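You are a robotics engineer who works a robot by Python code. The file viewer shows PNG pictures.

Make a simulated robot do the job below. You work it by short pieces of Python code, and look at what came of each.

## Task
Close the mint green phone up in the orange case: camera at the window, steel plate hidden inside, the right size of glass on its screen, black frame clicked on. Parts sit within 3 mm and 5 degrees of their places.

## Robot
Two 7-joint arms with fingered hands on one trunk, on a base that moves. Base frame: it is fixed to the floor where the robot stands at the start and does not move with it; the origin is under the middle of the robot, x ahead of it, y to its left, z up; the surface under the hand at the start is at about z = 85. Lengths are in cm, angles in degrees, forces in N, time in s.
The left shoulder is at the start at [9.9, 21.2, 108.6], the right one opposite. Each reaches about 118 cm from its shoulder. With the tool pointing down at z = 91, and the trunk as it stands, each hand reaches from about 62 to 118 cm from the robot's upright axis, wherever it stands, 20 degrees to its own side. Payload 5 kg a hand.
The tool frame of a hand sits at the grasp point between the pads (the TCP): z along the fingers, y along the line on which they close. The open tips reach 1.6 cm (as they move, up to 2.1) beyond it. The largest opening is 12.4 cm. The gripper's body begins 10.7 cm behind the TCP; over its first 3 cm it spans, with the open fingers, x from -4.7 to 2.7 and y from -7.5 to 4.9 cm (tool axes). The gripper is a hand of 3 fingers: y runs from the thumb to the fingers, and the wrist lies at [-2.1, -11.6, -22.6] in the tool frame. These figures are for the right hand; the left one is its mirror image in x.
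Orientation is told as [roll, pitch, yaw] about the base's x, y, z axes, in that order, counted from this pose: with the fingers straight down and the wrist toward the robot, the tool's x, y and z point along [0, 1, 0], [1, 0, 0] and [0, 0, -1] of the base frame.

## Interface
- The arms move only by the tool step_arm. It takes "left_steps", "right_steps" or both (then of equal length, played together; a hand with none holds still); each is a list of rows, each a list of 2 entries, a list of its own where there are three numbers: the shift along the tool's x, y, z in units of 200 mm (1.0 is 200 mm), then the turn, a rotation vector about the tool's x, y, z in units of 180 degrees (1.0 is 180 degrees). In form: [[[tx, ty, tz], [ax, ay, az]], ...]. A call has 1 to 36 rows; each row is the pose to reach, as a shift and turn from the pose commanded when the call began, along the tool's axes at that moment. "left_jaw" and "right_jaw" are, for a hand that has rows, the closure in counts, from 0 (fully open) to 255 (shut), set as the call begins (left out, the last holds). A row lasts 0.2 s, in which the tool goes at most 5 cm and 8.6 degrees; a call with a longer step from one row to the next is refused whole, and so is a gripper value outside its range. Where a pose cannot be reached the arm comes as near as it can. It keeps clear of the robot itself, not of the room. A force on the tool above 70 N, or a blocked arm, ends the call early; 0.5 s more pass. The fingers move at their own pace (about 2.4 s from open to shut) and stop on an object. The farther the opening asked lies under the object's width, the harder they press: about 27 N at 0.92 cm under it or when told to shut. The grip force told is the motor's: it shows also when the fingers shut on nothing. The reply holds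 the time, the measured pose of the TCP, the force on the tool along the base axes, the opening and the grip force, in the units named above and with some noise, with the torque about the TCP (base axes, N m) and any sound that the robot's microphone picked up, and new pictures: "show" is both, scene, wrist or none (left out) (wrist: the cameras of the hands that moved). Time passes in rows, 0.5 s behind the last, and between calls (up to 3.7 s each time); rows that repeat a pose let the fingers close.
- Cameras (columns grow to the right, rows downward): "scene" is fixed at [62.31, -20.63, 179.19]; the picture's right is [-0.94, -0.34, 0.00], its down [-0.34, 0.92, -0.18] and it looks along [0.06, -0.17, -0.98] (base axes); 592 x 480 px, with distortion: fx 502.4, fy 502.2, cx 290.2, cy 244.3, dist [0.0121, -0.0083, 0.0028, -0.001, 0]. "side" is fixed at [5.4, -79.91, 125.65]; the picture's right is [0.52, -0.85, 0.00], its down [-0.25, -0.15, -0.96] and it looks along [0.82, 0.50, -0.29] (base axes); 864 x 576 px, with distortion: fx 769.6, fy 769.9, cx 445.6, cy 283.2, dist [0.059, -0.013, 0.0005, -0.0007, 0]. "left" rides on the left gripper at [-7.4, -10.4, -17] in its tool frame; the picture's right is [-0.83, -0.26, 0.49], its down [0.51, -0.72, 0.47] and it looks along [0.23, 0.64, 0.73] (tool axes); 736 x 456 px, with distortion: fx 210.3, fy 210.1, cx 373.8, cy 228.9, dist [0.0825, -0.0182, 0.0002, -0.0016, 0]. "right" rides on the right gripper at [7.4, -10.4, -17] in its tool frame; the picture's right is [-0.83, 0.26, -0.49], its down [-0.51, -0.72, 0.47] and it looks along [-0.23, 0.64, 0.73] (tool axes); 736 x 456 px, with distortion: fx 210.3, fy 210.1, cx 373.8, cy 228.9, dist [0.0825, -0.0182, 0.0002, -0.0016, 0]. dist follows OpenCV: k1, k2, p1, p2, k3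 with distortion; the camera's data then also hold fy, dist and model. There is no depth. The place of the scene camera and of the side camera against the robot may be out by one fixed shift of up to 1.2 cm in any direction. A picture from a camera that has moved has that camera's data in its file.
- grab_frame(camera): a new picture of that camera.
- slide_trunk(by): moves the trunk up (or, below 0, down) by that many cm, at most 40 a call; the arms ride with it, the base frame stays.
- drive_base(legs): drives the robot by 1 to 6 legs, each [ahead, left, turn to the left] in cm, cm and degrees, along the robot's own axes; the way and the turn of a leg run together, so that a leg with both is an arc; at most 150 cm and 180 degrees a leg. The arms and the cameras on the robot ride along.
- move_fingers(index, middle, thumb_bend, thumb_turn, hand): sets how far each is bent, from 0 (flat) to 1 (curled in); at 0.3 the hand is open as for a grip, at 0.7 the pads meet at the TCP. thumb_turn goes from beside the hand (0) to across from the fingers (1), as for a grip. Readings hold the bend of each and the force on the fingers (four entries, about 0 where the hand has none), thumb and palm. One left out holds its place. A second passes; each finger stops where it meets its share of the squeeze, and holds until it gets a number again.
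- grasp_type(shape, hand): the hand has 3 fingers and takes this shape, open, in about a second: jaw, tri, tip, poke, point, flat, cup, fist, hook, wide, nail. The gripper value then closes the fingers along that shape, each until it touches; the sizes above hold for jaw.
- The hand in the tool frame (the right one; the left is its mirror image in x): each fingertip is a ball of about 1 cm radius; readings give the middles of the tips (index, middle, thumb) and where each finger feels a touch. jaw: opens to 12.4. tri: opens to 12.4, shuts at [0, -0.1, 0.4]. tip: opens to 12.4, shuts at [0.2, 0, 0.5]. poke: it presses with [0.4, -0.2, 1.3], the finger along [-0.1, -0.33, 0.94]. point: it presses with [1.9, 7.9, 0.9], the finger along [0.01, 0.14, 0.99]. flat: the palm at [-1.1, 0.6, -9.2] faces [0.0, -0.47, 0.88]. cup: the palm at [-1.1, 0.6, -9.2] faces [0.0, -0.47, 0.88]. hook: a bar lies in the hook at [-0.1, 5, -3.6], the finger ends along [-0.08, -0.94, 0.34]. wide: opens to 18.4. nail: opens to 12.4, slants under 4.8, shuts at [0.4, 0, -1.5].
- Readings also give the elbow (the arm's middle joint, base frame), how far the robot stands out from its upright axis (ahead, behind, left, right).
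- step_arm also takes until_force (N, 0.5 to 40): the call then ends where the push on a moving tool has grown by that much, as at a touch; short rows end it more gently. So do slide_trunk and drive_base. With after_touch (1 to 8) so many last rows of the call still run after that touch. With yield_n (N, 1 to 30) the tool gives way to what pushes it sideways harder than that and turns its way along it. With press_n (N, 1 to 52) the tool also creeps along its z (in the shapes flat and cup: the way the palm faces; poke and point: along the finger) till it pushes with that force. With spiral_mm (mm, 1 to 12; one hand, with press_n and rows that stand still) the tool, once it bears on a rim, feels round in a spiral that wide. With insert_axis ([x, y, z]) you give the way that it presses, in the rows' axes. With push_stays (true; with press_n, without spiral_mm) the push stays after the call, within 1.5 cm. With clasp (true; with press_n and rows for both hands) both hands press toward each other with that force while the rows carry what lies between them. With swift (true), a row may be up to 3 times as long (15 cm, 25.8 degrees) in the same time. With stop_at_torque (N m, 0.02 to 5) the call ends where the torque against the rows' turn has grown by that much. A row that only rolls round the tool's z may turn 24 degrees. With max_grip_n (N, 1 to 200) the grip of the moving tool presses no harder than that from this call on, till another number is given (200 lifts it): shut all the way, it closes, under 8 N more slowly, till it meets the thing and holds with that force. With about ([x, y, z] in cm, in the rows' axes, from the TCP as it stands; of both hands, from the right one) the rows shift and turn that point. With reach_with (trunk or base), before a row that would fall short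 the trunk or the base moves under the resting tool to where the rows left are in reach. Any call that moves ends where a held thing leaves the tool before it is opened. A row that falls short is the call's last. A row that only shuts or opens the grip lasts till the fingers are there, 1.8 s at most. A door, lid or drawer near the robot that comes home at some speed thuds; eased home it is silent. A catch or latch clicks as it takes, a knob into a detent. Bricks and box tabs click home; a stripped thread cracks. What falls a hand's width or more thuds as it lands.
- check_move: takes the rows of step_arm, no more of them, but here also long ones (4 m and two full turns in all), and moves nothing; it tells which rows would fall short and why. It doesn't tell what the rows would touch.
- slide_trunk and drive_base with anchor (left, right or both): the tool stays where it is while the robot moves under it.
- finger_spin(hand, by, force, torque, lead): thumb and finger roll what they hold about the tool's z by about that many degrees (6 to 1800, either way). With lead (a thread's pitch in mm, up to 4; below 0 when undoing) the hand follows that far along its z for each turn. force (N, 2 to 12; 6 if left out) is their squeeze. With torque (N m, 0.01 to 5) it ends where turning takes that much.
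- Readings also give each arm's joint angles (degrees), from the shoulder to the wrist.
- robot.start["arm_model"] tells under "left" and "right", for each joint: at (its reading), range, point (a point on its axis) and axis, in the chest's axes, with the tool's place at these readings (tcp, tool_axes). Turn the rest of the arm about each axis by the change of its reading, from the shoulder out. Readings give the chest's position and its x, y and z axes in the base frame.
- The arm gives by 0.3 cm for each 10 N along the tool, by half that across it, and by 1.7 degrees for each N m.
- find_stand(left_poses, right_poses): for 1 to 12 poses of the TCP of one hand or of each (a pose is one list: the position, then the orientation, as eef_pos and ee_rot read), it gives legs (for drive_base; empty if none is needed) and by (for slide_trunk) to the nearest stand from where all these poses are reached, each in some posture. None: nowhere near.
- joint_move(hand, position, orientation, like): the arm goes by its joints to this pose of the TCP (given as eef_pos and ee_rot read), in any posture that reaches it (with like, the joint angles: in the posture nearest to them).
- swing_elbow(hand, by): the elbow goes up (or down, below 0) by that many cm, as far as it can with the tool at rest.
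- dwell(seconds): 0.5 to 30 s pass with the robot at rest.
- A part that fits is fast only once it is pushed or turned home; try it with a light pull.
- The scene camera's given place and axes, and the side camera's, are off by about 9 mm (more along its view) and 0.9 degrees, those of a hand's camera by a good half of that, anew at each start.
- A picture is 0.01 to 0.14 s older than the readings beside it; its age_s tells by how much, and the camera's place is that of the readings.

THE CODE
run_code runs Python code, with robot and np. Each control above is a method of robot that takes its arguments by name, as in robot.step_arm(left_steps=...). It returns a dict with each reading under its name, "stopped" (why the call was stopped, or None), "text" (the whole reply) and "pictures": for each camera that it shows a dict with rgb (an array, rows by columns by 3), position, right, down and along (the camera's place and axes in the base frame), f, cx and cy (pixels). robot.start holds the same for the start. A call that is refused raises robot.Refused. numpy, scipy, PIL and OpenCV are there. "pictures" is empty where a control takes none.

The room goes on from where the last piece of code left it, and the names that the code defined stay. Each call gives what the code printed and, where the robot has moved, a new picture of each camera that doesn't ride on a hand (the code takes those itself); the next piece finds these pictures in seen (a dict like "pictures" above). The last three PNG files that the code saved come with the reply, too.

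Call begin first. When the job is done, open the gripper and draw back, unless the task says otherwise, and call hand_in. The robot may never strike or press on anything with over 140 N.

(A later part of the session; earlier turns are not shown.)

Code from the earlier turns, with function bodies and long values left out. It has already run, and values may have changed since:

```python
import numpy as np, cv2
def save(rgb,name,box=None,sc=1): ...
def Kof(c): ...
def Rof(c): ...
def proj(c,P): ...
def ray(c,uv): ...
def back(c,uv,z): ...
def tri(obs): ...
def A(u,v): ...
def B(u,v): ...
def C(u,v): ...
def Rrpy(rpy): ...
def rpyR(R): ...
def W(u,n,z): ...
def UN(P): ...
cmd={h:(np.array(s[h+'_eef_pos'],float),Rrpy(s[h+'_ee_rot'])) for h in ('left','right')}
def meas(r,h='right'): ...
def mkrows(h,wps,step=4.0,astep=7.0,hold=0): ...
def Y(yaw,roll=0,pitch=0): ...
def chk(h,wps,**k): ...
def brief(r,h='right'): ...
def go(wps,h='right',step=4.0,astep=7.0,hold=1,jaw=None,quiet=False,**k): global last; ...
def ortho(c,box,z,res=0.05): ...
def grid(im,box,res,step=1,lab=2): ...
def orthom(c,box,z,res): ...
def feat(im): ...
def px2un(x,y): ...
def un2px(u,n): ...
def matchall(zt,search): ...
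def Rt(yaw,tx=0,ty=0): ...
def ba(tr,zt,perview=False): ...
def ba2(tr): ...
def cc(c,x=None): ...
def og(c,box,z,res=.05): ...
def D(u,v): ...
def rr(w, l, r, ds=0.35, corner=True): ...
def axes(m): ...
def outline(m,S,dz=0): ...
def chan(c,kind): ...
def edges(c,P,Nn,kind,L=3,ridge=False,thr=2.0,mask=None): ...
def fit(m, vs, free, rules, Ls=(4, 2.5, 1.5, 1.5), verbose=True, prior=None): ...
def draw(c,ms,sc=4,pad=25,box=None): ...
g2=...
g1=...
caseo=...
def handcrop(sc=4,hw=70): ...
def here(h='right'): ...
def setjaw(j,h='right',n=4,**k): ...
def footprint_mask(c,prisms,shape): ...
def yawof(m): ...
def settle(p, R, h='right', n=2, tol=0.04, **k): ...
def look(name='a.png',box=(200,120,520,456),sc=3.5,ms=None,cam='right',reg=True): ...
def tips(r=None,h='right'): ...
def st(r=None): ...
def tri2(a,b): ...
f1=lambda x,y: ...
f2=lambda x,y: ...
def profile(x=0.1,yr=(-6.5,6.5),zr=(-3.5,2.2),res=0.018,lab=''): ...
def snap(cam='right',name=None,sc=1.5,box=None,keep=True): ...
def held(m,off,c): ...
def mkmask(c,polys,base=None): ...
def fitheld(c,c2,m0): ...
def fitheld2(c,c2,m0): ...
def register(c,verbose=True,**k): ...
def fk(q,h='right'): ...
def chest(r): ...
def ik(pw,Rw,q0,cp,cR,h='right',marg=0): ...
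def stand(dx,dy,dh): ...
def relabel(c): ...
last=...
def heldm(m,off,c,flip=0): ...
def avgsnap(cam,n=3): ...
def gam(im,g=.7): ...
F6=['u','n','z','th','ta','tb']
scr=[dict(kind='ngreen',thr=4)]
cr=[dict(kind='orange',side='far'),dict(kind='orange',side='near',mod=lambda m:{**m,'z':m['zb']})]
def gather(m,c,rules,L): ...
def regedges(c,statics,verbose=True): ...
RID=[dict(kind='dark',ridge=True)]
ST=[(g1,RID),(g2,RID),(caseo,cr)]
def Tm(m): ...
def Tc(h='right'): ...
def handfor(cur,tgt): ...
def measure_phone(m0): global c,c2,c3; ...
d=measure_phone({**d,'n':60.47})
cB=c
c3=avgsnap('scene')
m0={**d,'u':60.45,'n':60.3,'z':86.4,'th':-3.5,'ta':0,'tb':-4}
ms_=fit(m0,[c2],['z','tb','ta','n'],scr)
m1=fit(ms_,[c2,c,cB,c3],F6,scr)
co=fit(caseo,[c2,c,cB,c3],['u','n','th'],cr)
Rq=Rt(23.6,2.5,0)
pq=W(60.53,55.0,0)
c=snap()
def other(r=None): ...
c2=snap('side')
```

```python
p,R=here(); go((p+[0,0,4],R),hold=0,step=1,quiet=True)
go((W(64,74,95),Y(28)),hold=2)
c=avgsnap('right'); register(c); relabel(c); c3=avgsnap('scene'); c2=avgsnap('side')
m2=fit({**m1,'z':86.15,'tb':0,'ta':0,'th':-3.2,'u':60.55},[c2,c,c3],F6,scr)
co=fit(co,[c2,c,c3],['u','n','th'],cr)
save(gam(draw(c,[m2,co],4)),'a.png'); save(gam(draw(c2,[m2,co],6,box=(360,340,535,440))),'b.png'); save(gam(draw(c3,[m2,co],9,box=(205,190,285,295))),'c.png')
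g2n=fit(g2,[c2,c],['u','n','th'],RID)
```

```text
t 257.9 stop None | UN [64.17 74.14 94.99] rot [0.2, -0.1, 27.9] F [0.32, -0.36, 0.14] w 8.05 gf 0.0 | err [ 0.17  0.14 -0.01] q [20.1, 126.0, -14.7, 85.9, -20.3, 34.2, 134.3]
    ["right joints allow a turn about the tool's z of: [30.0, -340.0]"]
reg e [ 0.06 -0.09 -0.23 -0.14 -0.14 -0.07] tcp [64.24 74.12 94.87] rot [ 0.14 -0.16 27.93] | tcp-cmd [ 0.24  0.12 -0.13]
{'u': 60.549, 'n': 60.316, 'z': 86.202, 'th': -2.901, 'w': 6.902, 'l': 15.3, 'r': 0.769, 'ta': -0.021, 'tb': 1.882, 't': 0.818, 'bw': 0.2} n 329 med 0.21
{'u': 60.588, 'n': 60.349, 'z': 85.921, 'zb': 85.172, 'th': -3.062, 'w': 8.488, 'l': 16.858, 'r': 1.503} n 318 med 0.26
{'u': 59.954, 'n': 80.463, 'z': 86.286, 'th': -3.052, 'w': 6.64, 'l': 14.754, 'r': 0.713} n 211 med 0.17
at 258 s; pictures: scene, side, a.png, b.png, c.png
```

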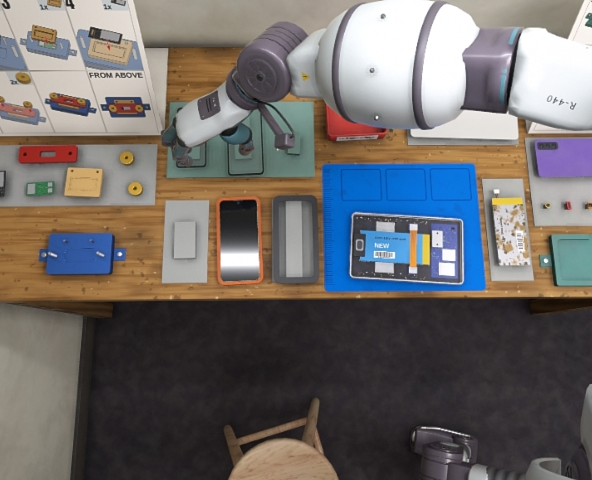

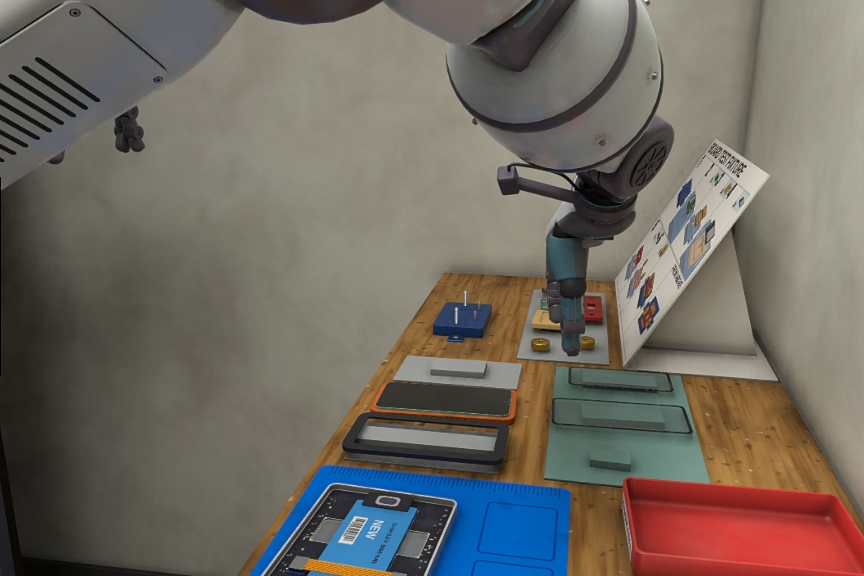

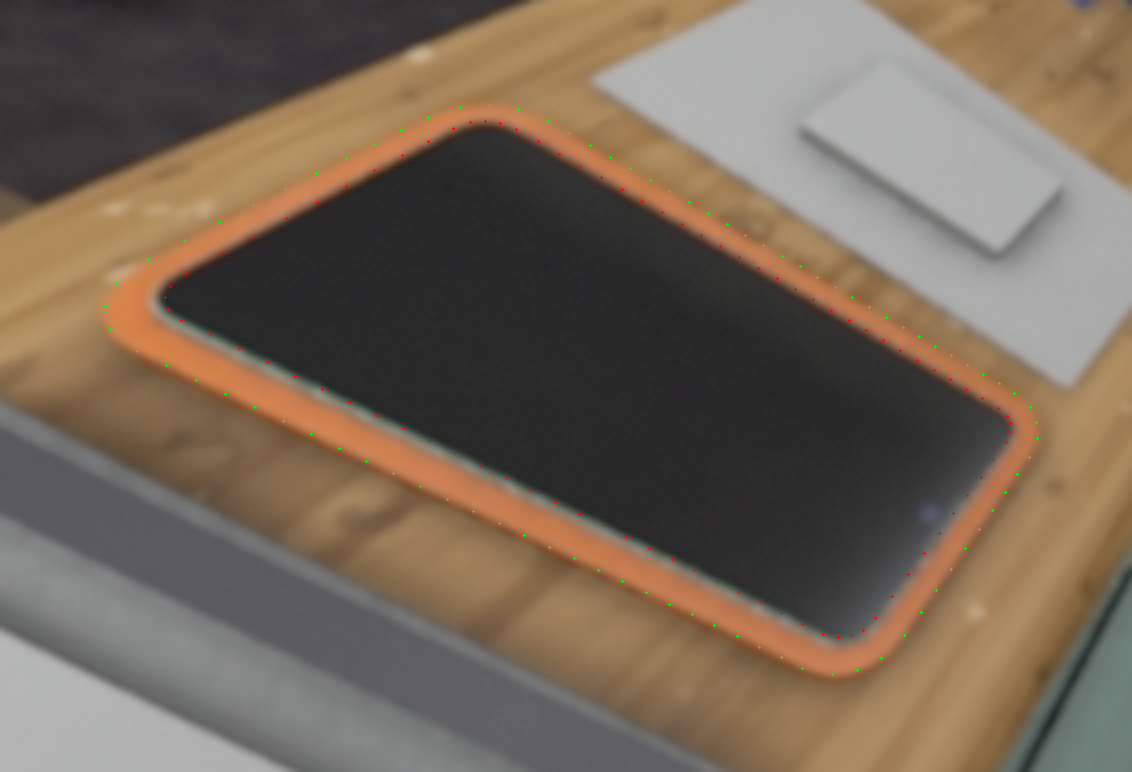

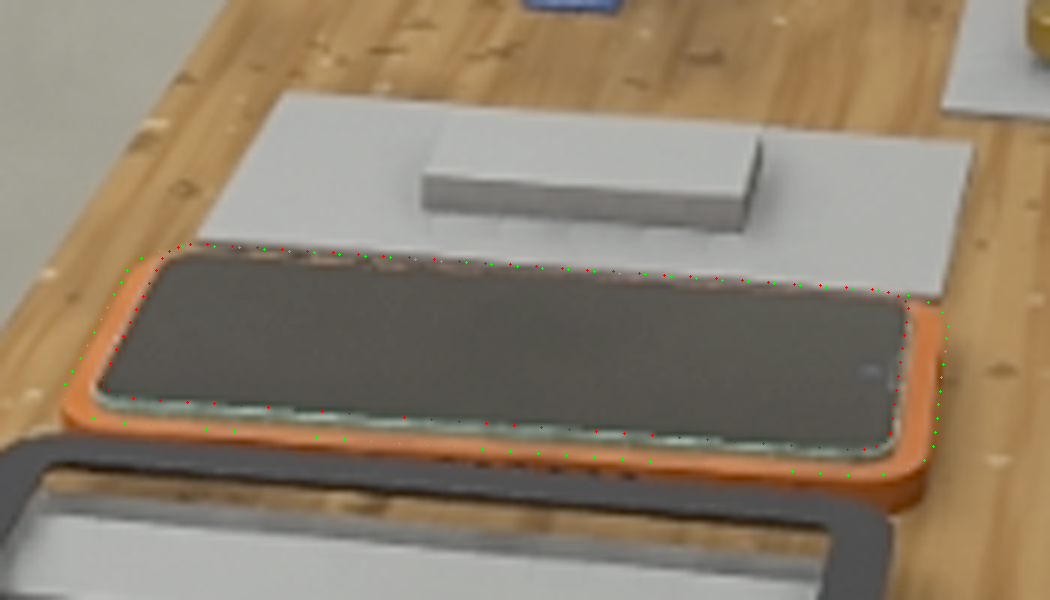

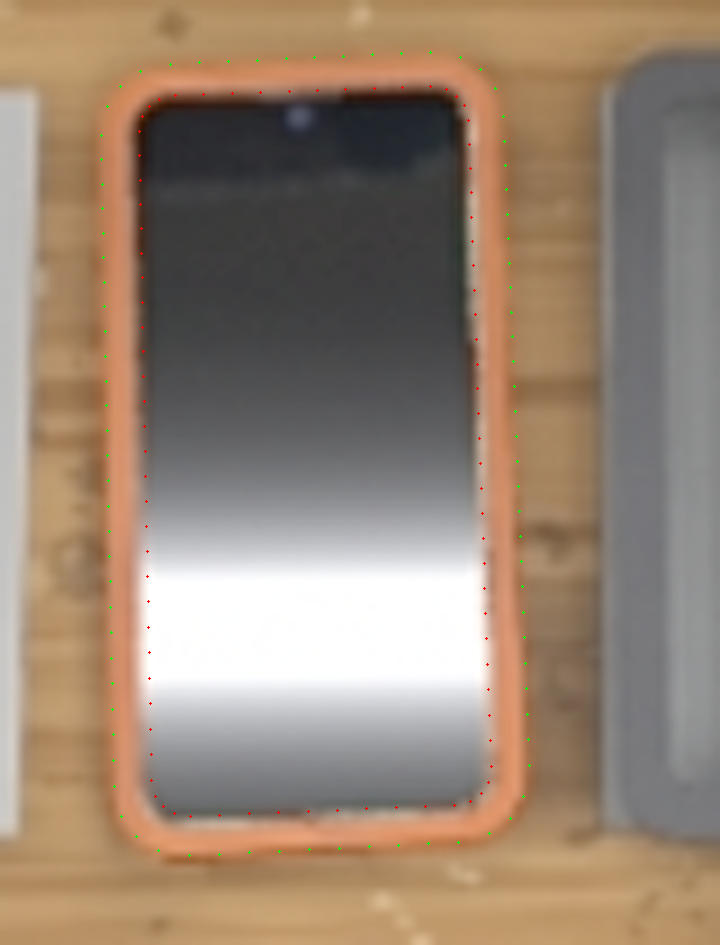

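```python
m2={**m2,'z':86.09,'tb':0,'ta':0}
robot.grasp_type(shape='nail',hand='right'); setjaw(100,n=8,max_grip_n=200); setjaw(132,n=6)
Rg=Y(yawof(g2)); pg=W(g2['u'],g2['n'],0)-Rg@np.array([0.15,-0.03,0])
go((pg+[0,0,90],Rg),hold=1)
go((pg+[0,0,87.6],Rg),hold=2,step=.5); st()
gpoly=[(220+x/4,140+y/4) for x,y in [(560,330),(600,440),(660,450),(640,560),(500,560),(440,700),(460,850),(680,880),(820,780),(1120,480),(1120,0),(740,60)]]
c=avgsnap('right'); mkmask(c,[gpoly]); register(c); regedges(c,[(g1,RID),(g2,RID),(co,cr)]); print('target',UN(pg)); c2=snap('side')
save(gam(draw(c,[g2],4,box=(220,140,500,380))),'a.png'); save(gam(draw(c2,[g2],6,box=(540,350,715,450))),'b.png')
```

```text
100 w 7.17 gf 0.0 [[-0.04, 4.75, 0.54], [-1.35, -0.42, -5.64], [0.03, -4.77, 0.3]] [0.45, 0.93, 0.47, 1.0] [0.0, 0.0, 0.0, 0.0, 0.0, 0.1] None
132 w 5.97 gf 0.1 [[0.05, 3.99, -0.55], [-1.35, -0.42, -5.64], [0.08, -4.15, -0.7]] [0.54, 0.93, 0.44, 1.0] [0.0, 0.0, 0.0, 0.0, 0.1, 0.1] None
t 265.4 stop None | UN [59.91 80.43 90.36] rot [-0.3, 0.0, 23.4] F [-0.1, -0.4, 0.2] w 5.97 gf 0.0 | err [-0.1  -0.19  0.36] q [23.0, 120.8, -20.9, 83.4, -21.7, 32.9, 132.0]
    ["right joints allow a turn about the tool's z of: [40.0, -340.0]"]
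t 266.8 stop None | UN [59.9  80.48 87.79] rot [-0.3, 0.0, 23.4] F [-0.07, -0.4, -0.42] w 5.97 gf 0.1 | err [-0.11 -0.13  0.19] q [21.0, 119.5, -20.1, 83.5, -21.9, 31.1, 131.2]
    ["right joints allow a turn about the tool's z of: [40.0, -340.0]"]
t 266.8 w 5.97 gf 0.1 tips [[0.05, 3.99, -0.55], [-1.35, -0.42, -5.64], [0.08, -4.15, -0.7]] touch None ff [0.0, 0.1, 0.0, 0.0, 0.0, 0.0] F [-0.07, -0.4, -0.42] None
reg e [ 0.04 -0.09 -0.01 -0.02  0.26  0.02] tcp [60.03 80.57 87.71] rot [ 0.05  0.17 23.46] | tcp-cmd [ 0.01 -0.04  0.11]
edge-reg n 180 med 0.16 e [-0.04 -0.03 -0.04 -0.14  0.07  0.08] tcp [59.99 80.58 87.71] [-0.1  -0.01 23.47]
target [60.01 80.61  0.  ]
at 267 s; pictures: scene, side, a.png, b.png
```

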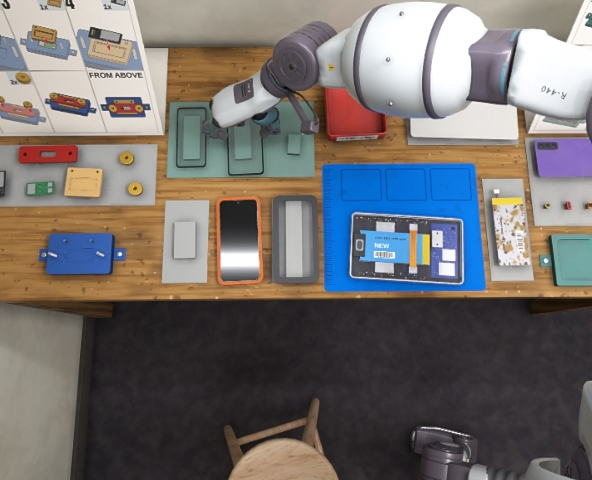

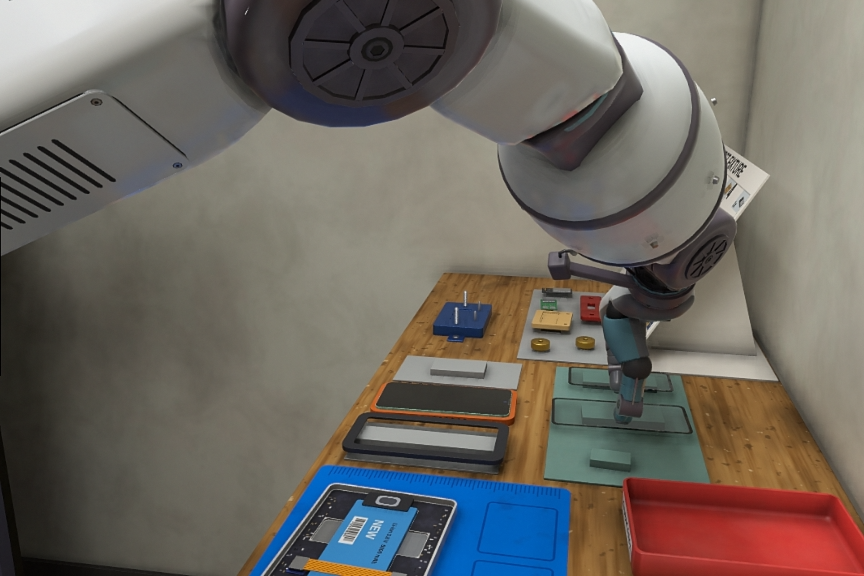

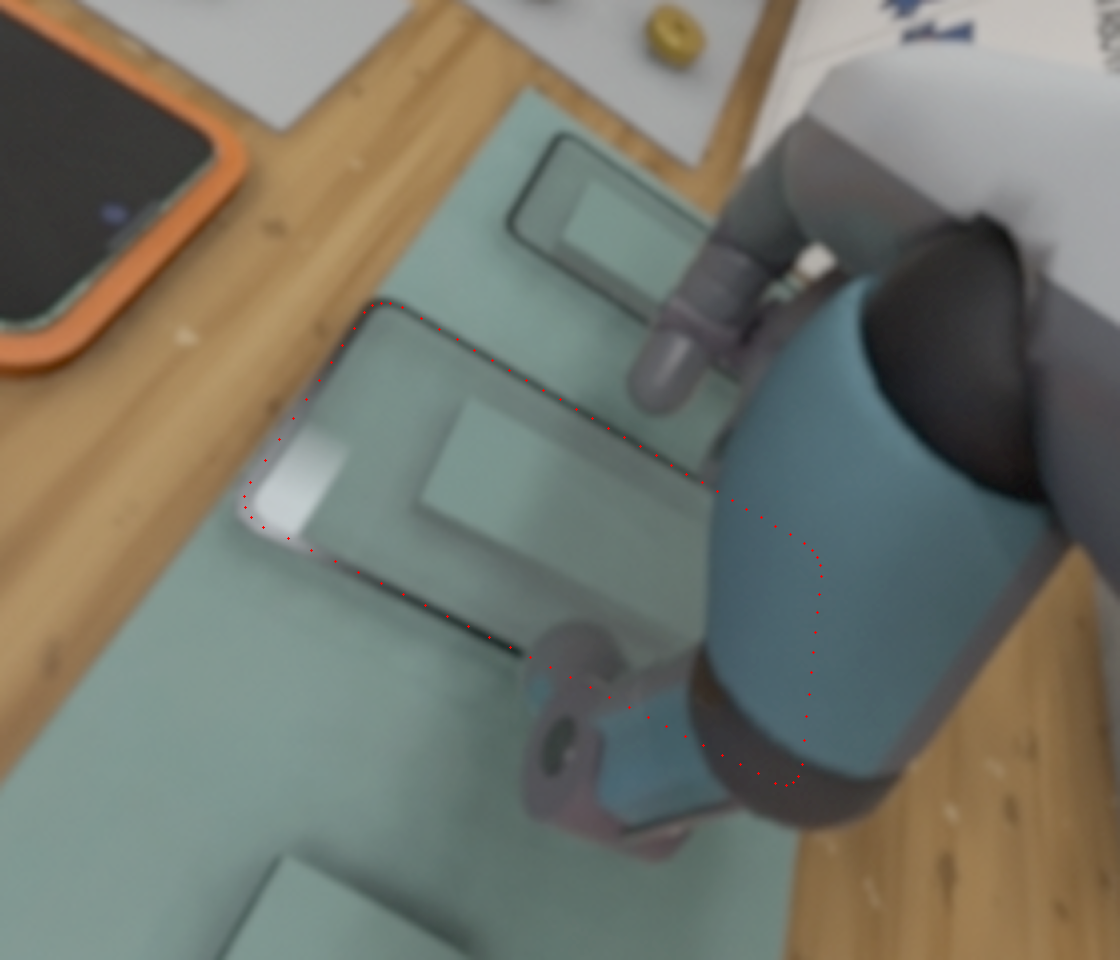

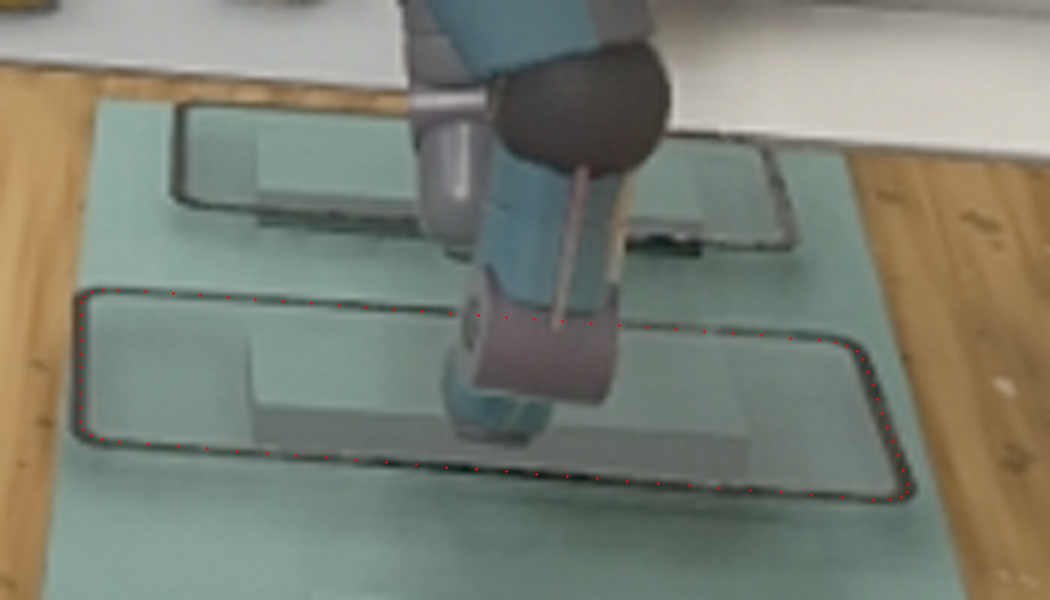

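```python
relabel(c)
go((pg+[0,0,86.25],Rg),hold=0,step=.06,until_force=2.5); st()
last=robot.dwell(seconds=0.5); st()
c=avgsnap('right'); mkmask(c,[gpoly]); register(c); c2=snap('side')
save(gam(draw(c,[g2],4,box=(220,140,500,380))),'a.png'); save(gam(draw(c2,[g2],6,box=(540,350,715,450))),'b.png')
```

```text
t 272.6 stop stopped in row 25 (right hand): the force on the tool changed by as much as was asked; the commanded pose now lies on the row's line, as far along as the tool got | UN [59.95 80.47 86.38] rot [-0.3, 0.0, 23.4] F [0.4, -0.6, 1.5] w 5.97 gf 0.0 | err [-0.06 -0.14  0.13] q [20.2, 118.8, -20.0, 83.7, -21.9, 30.0, 130.8]
    ["right joints allow a turn about the tool's z of: [40.0, -340.0]", "stopped in row 25 (right hand): the force on the tool changed by as much as was asked; the commanded pose now lies on the row's line, as far along as the tool got"]
t 272.6 w 5.97 gf 0.0 tips [[0.05, 3.99, -0.55], [-1.35, -0.42, -5.64], [0.08, -4.15, -0.7]] touch [[0.09, 3.38, 0.1], None, [0.13, -3.5, 0.13]] ff [0.9, 0.0, 0.1, 0.0, 0.8, 0.0] F None stopped in row 25 (right hand): the force on the tool changed by as much as was asked; the commanded pose now lies on the row's line, as far along as the tool got
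t 273.1 w 5.98 gf 0.1 tips [[0.05, 3.99, -0.55], [-1.35, -0.42, -5.64], [0.08, -4.1, -0.54]] touch [[0.09, 3.31, 0.17], None, [0.16, -3.53, 0.2]] ff [0.8, 0.0, 0.0, 0.1, 1.2, 0.0] F [0.44, -0.26, 1.51] None
reg e [ 0.15 -0.06 -0.06  0.03  0.2  -0.09] tcp [59.95 80.47 86.43] rot [-0.01  0.09 23.46] | tcp-cmd [-0.   -0.    0.05]
at 273 s; pictures: scene, side, a.png, b.png
```

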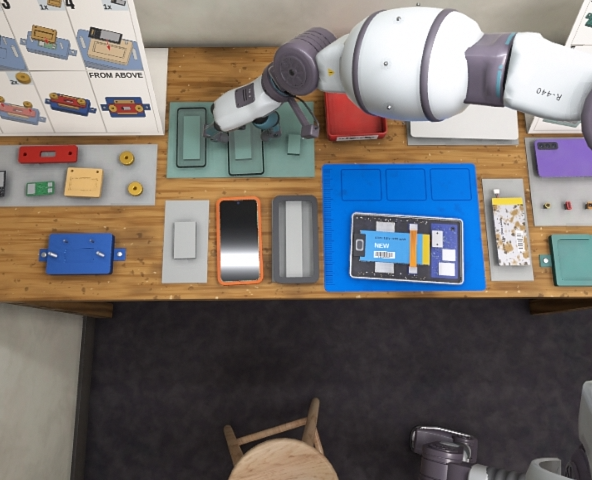

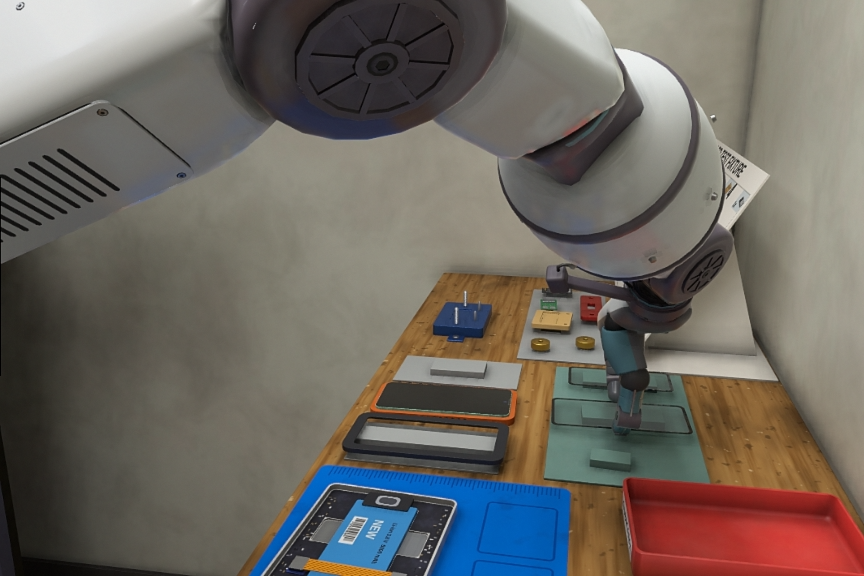

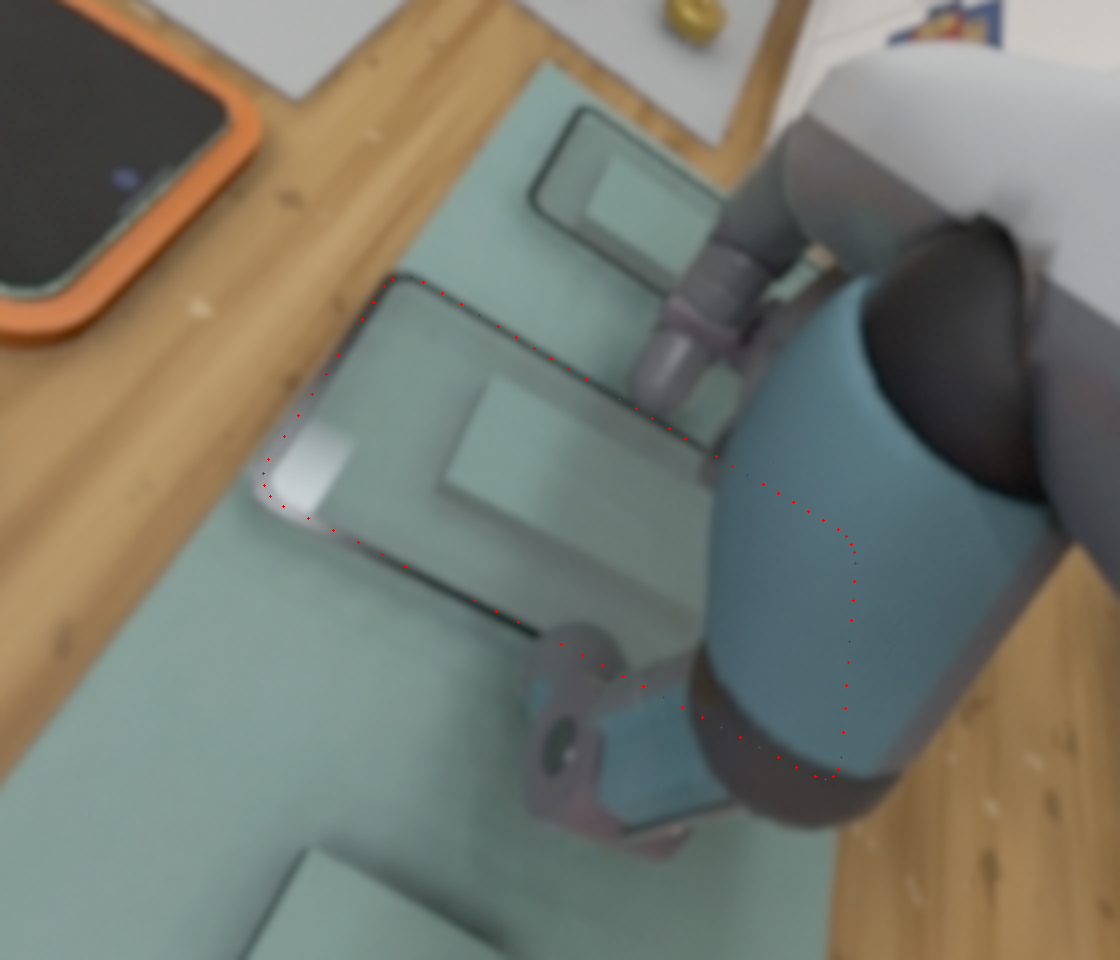

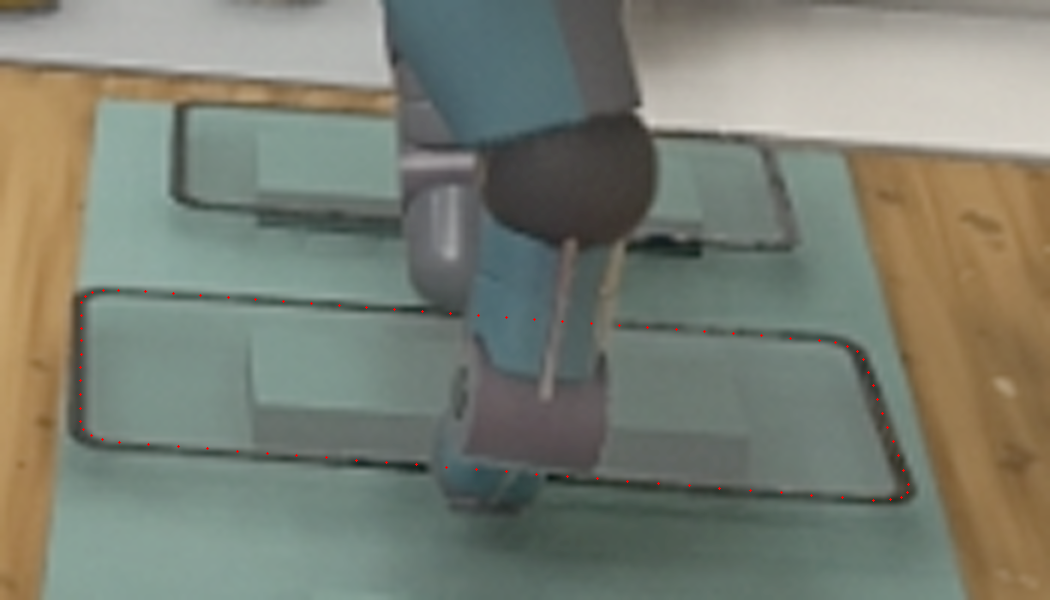

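```python
p,R=here()
go((p-[0,0,0.25],R),hold=8,step=.085,jaw=172,max_grip_n=4); st()
c=avgsnap('right'); mkmask(c,[gpoly]); register(c); c2=snap('side')
save(gam(draw(c,[g2],4,box=(220,140,500,380))),'a.png'); save(gam(draw(c2,[g2],6,box=(540,350,715,450))),'b.png')
```

```text
t 275.5 stop None | UN [59.86 80.58 86.44] rot [-0.3, -0.1, 23.4] F [-1.14, -0.4, 5.13] w 5.86 gf 4.0 | err [-0.09  0.1   0.31] q [19.9, 118.8, -19.7, 83.5, -21.9, 30.0, 130.8]
    ["right joints allow a turn about the tool's z of: [40.0, -340.0]"]
t 275.5 w 5.86 gf 4.0 tips [[0.05, 3.74, -0.6], [-1.37, -0.42, -6.71], [0.16, -4.1, -0.72]] touch [[0.05, 3.31, 0.1], None, [0.1, -3.59, 0.03]] ff [3.2, 0.0, 0.1, 0.0, 3.7, 0.0] F [-1.14, -0.4, 5.13] None
reg e [ 0.09 -0.01 -0.17  0.02  0.3  -0.14] tcp [60.02 80.52 86.41] rot [-0.02  0.11 23.41] | tcp-cmd [0.07 0.05 0.28]
at 276 s; pictures: scene, side, a.png, b.png
```

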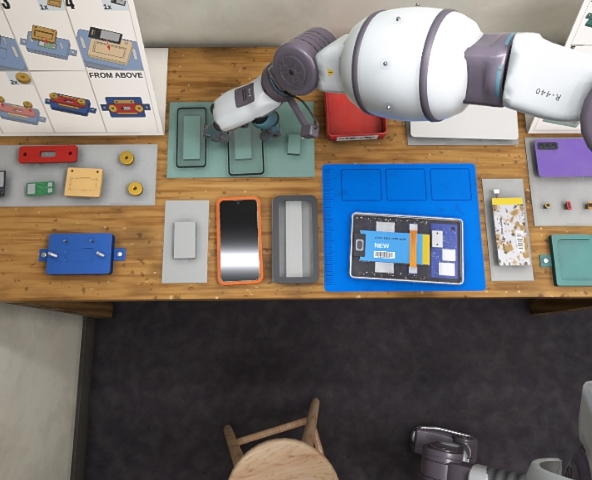

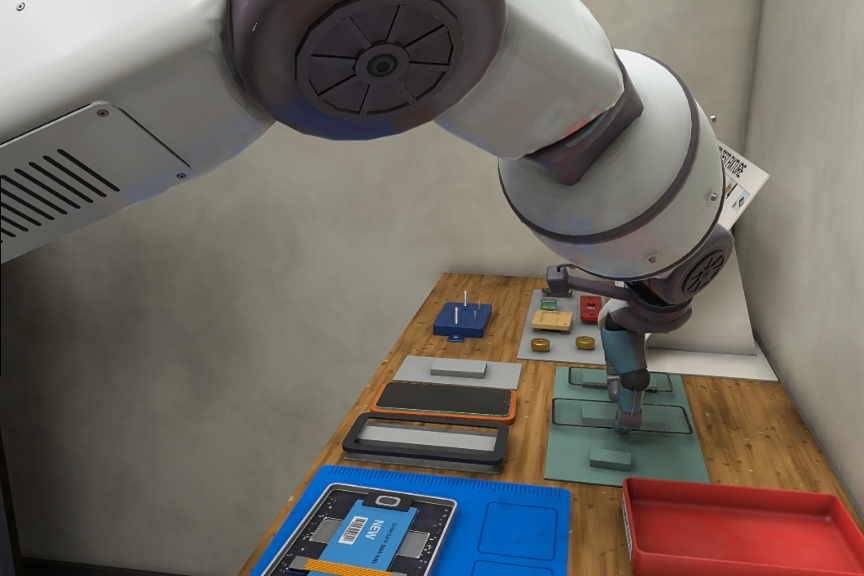

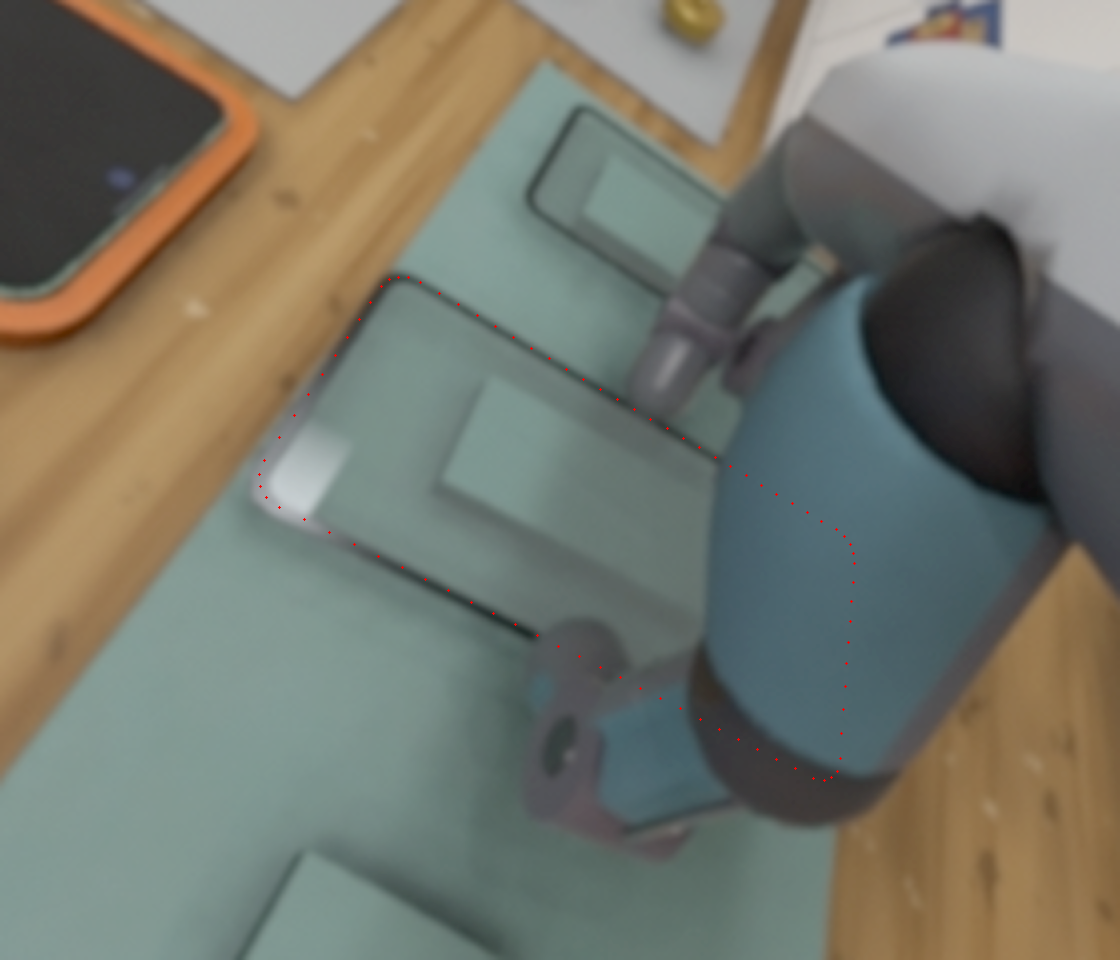

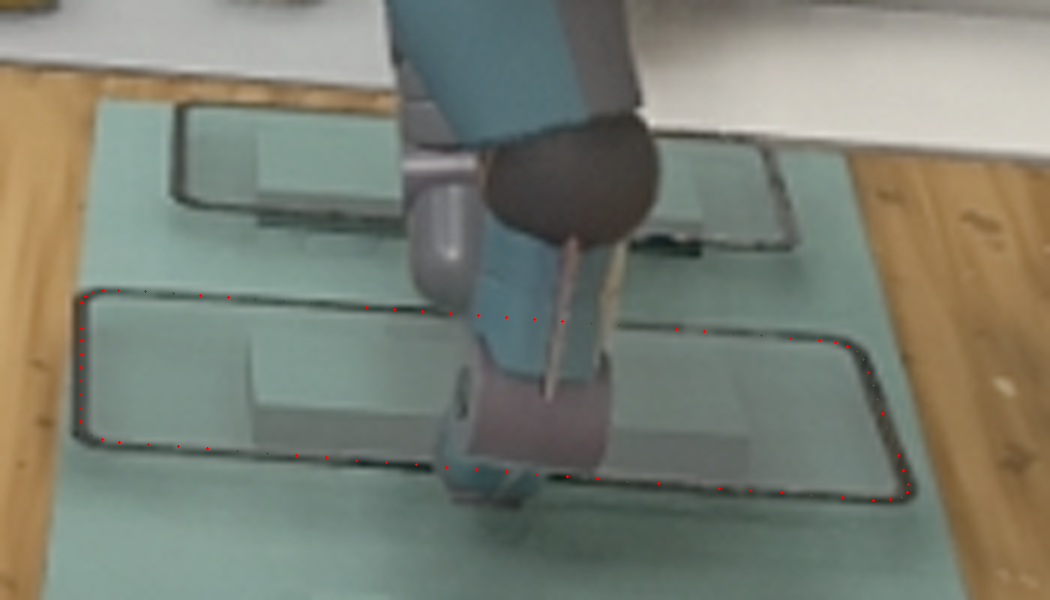

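```python
for i in range(3):
    p,R=here(); go((p+[0,0,0.07],R),hold=4,quiet=True,max_grip_n=5); st()
    if last['right_grip_width']<5.45 or last['right_mean force'][2]<1.0: break
c=avgsnap('right'); mkmask(c,[gpoly]); register(c); c2=snap('side')
save(gam(draw(c,[g2],4,box=(220,140,500,380))),'a.png'); save(gam(draw(c2,[g2],6,box=(540,350,715,450))),'b.png')
```

```text
t 276.8 w 5.68 gf 5.2 tips [[0.19, 3.61, -0.85], [-1.3, -0.41, -6.87], [0.11, -3.68, -0.89]] touch [[0.04, 3.29, 0.12], None, [0.33, -3.63, 0.24]] ff [4.7, 0.0, 0.0, 0.0, 6.2, 0.0] F [-0.71, -0.39, 5.33] None
t 277.9 w 5.66 gf 4.5 tips [[0.19, 3.61, -0.85], [-1.3, -0.41, -6.87], [0.11, -3.68, -0.89]] touch [[-0.12, 3.31, 0.04], None, [0.39, -3.6, 0.27]] ff [5.0, 0.0, 0.0, 0.1, 5.5, 0.0] F [0.11, 0.85, 3.33] None
t 279.0 w 5.66 gf 5.2 tips [[0.19, 3.61, -0.85], [-1.3, -0.41, -6.87], [0.11, -3.68, -0.89]] touch [[-0.15, 3.29, 0.07], None, [0.39, -3.58, 0.23]] ff [5.0, 0.0, 0.1, 0.1, 5.2, 0.0] F [0.05, 0.12, 2.65] None
reg e [ 0.1  -0.   -0.17  0.02  0.31 -0.13] tcp [60.02 80.55 86.4 ] rot [ 0.02  0.18 23.47] | tcp-cmd [0.07 0.08 0.06]
at 279 s; pictures: scene, side, a.png, b.png
```

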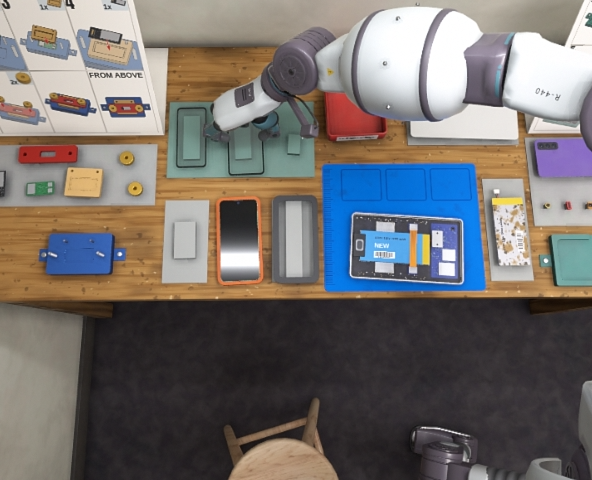

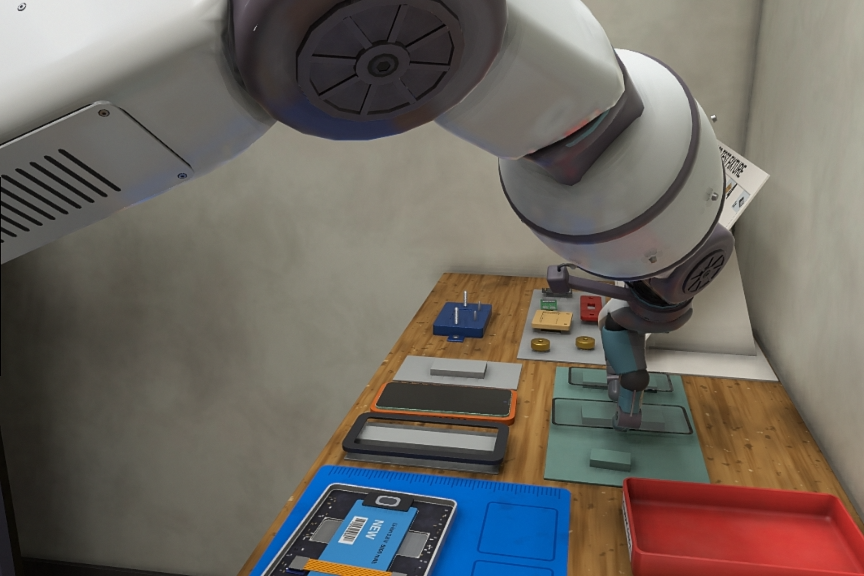

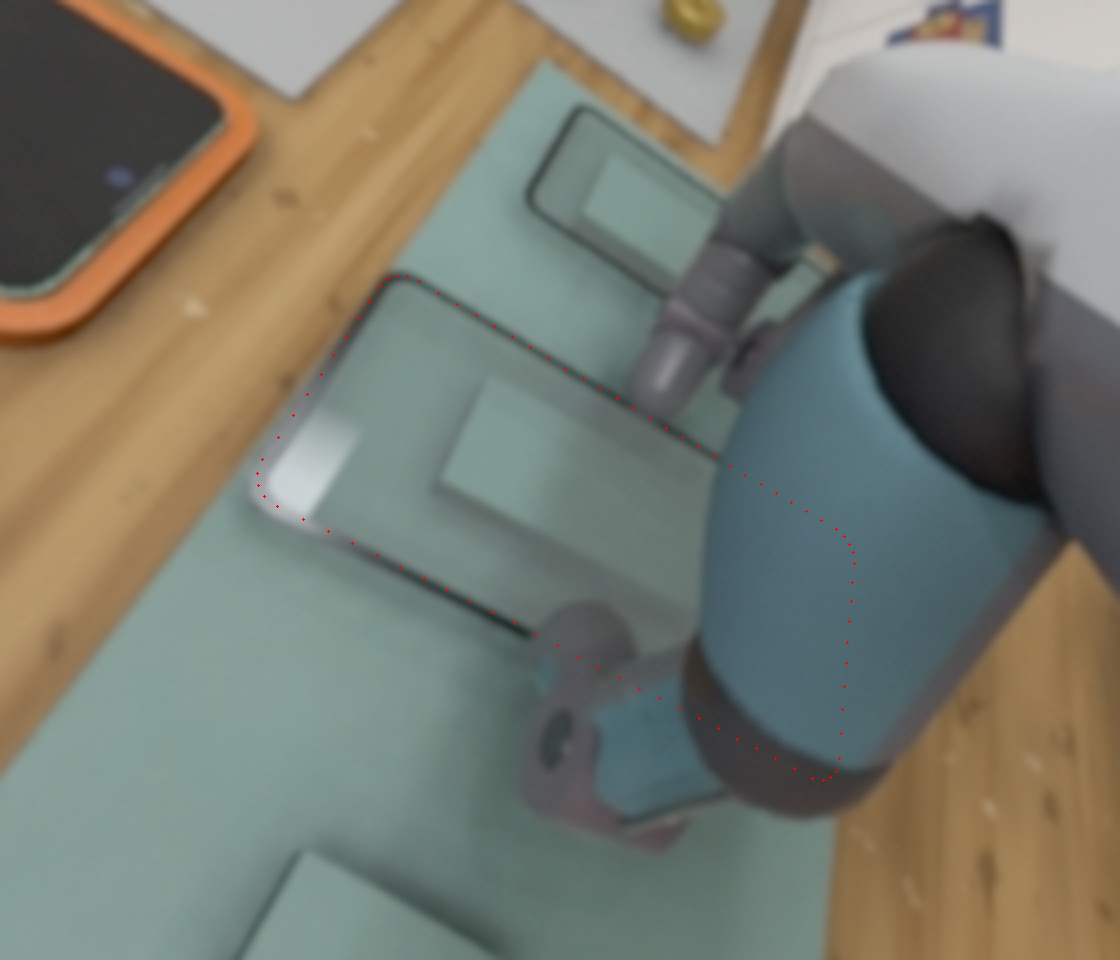

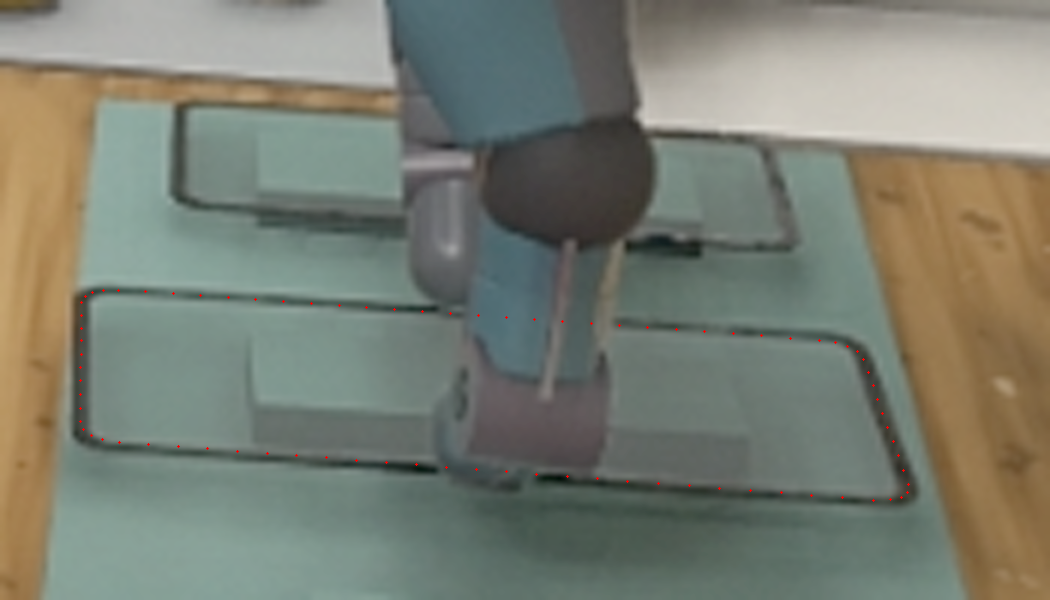

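```python
p,R=here(); go((p+[0,0,0.65],R),hold=2,step=.13); st()
cs_=[snap('side')]
for i in range(2):
    last=robot.dwell(seconds=1.5); st(); cs_.append(snap('side'))
c=avgsnap('right'); mkmask(c,[gpoly]); register(c)
save(gam(draw(c,[g2],4,box=(220,140,500,380))),'a.png'); save(gam(np.vstack([draw(k,[g2],6,box=(540,380,715,445)) for k in cs_])),'b.png')
```

```text
t 280.5 stop None | UN [59.85 80.43 86.96] rot [-0.3, 0.0, 23.4] F [-0.06, 0.03, -0.33] w 5.67 gf 5.3 | err [-0.1  -0.04 -0.03] q [20.5, 119.3, -20.1, 83.8, -21.7, 30.3, 130.9]
    ["right joints allow a turn about the tool's z of: [40.0, -340.0]"]
t 280.5 w 5.67 gf 5.3 tips [[0.19, 3.61, -0.85], [-1.3, -0.41, -6.87], [0.11, -3.68, -0.89]] touch [[-0.2, 3.3, 0.12], None, [0.49, -3.63, 0.22]] ff [5.3, 0.0, 0.0, 0.0, 4.6, 0.1] F [-0.06, 0.03, -0.33] None
t 282.0 w 5.67 gf 5.4 tips [[0.19, 3.61, -0.85], [-1.3, -0.41, -6.87], [0.11, -3.68, -0.89]] touch [[-0.28, 3.25, 0.07], None, [0.53, -3.66, 0.16]] ff [5.3, 0.1, 0.1, 0.0, 4.5, 0.0] F [-0.32, 0.08, -0.02] None
t 283.5 w 5.67 gf 5.4 tips [[0.19, 3.61, -0.85], [-1.3, -0.41, -6.87], [0.11, -3.68, -0.89]] touch [[-0.19, 3.31, 0.09], None, [0.5, -3.55, 0.17]] ff [5.2, 0.0, 0.0, 0.0, 4.6, 0.0] F [0.0, -0.15, -0.12] None
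reg e [ 0.14 -0.08 -0.11 -0.01  0.23 -0.08] tcp [60.   80.43 86.97] rot [-0.    0.1  23.46] | tcp-cmd [ 0.05 -0.04 -0.02]
at 284 s; pictures: scene, side, a.png, b.png
```

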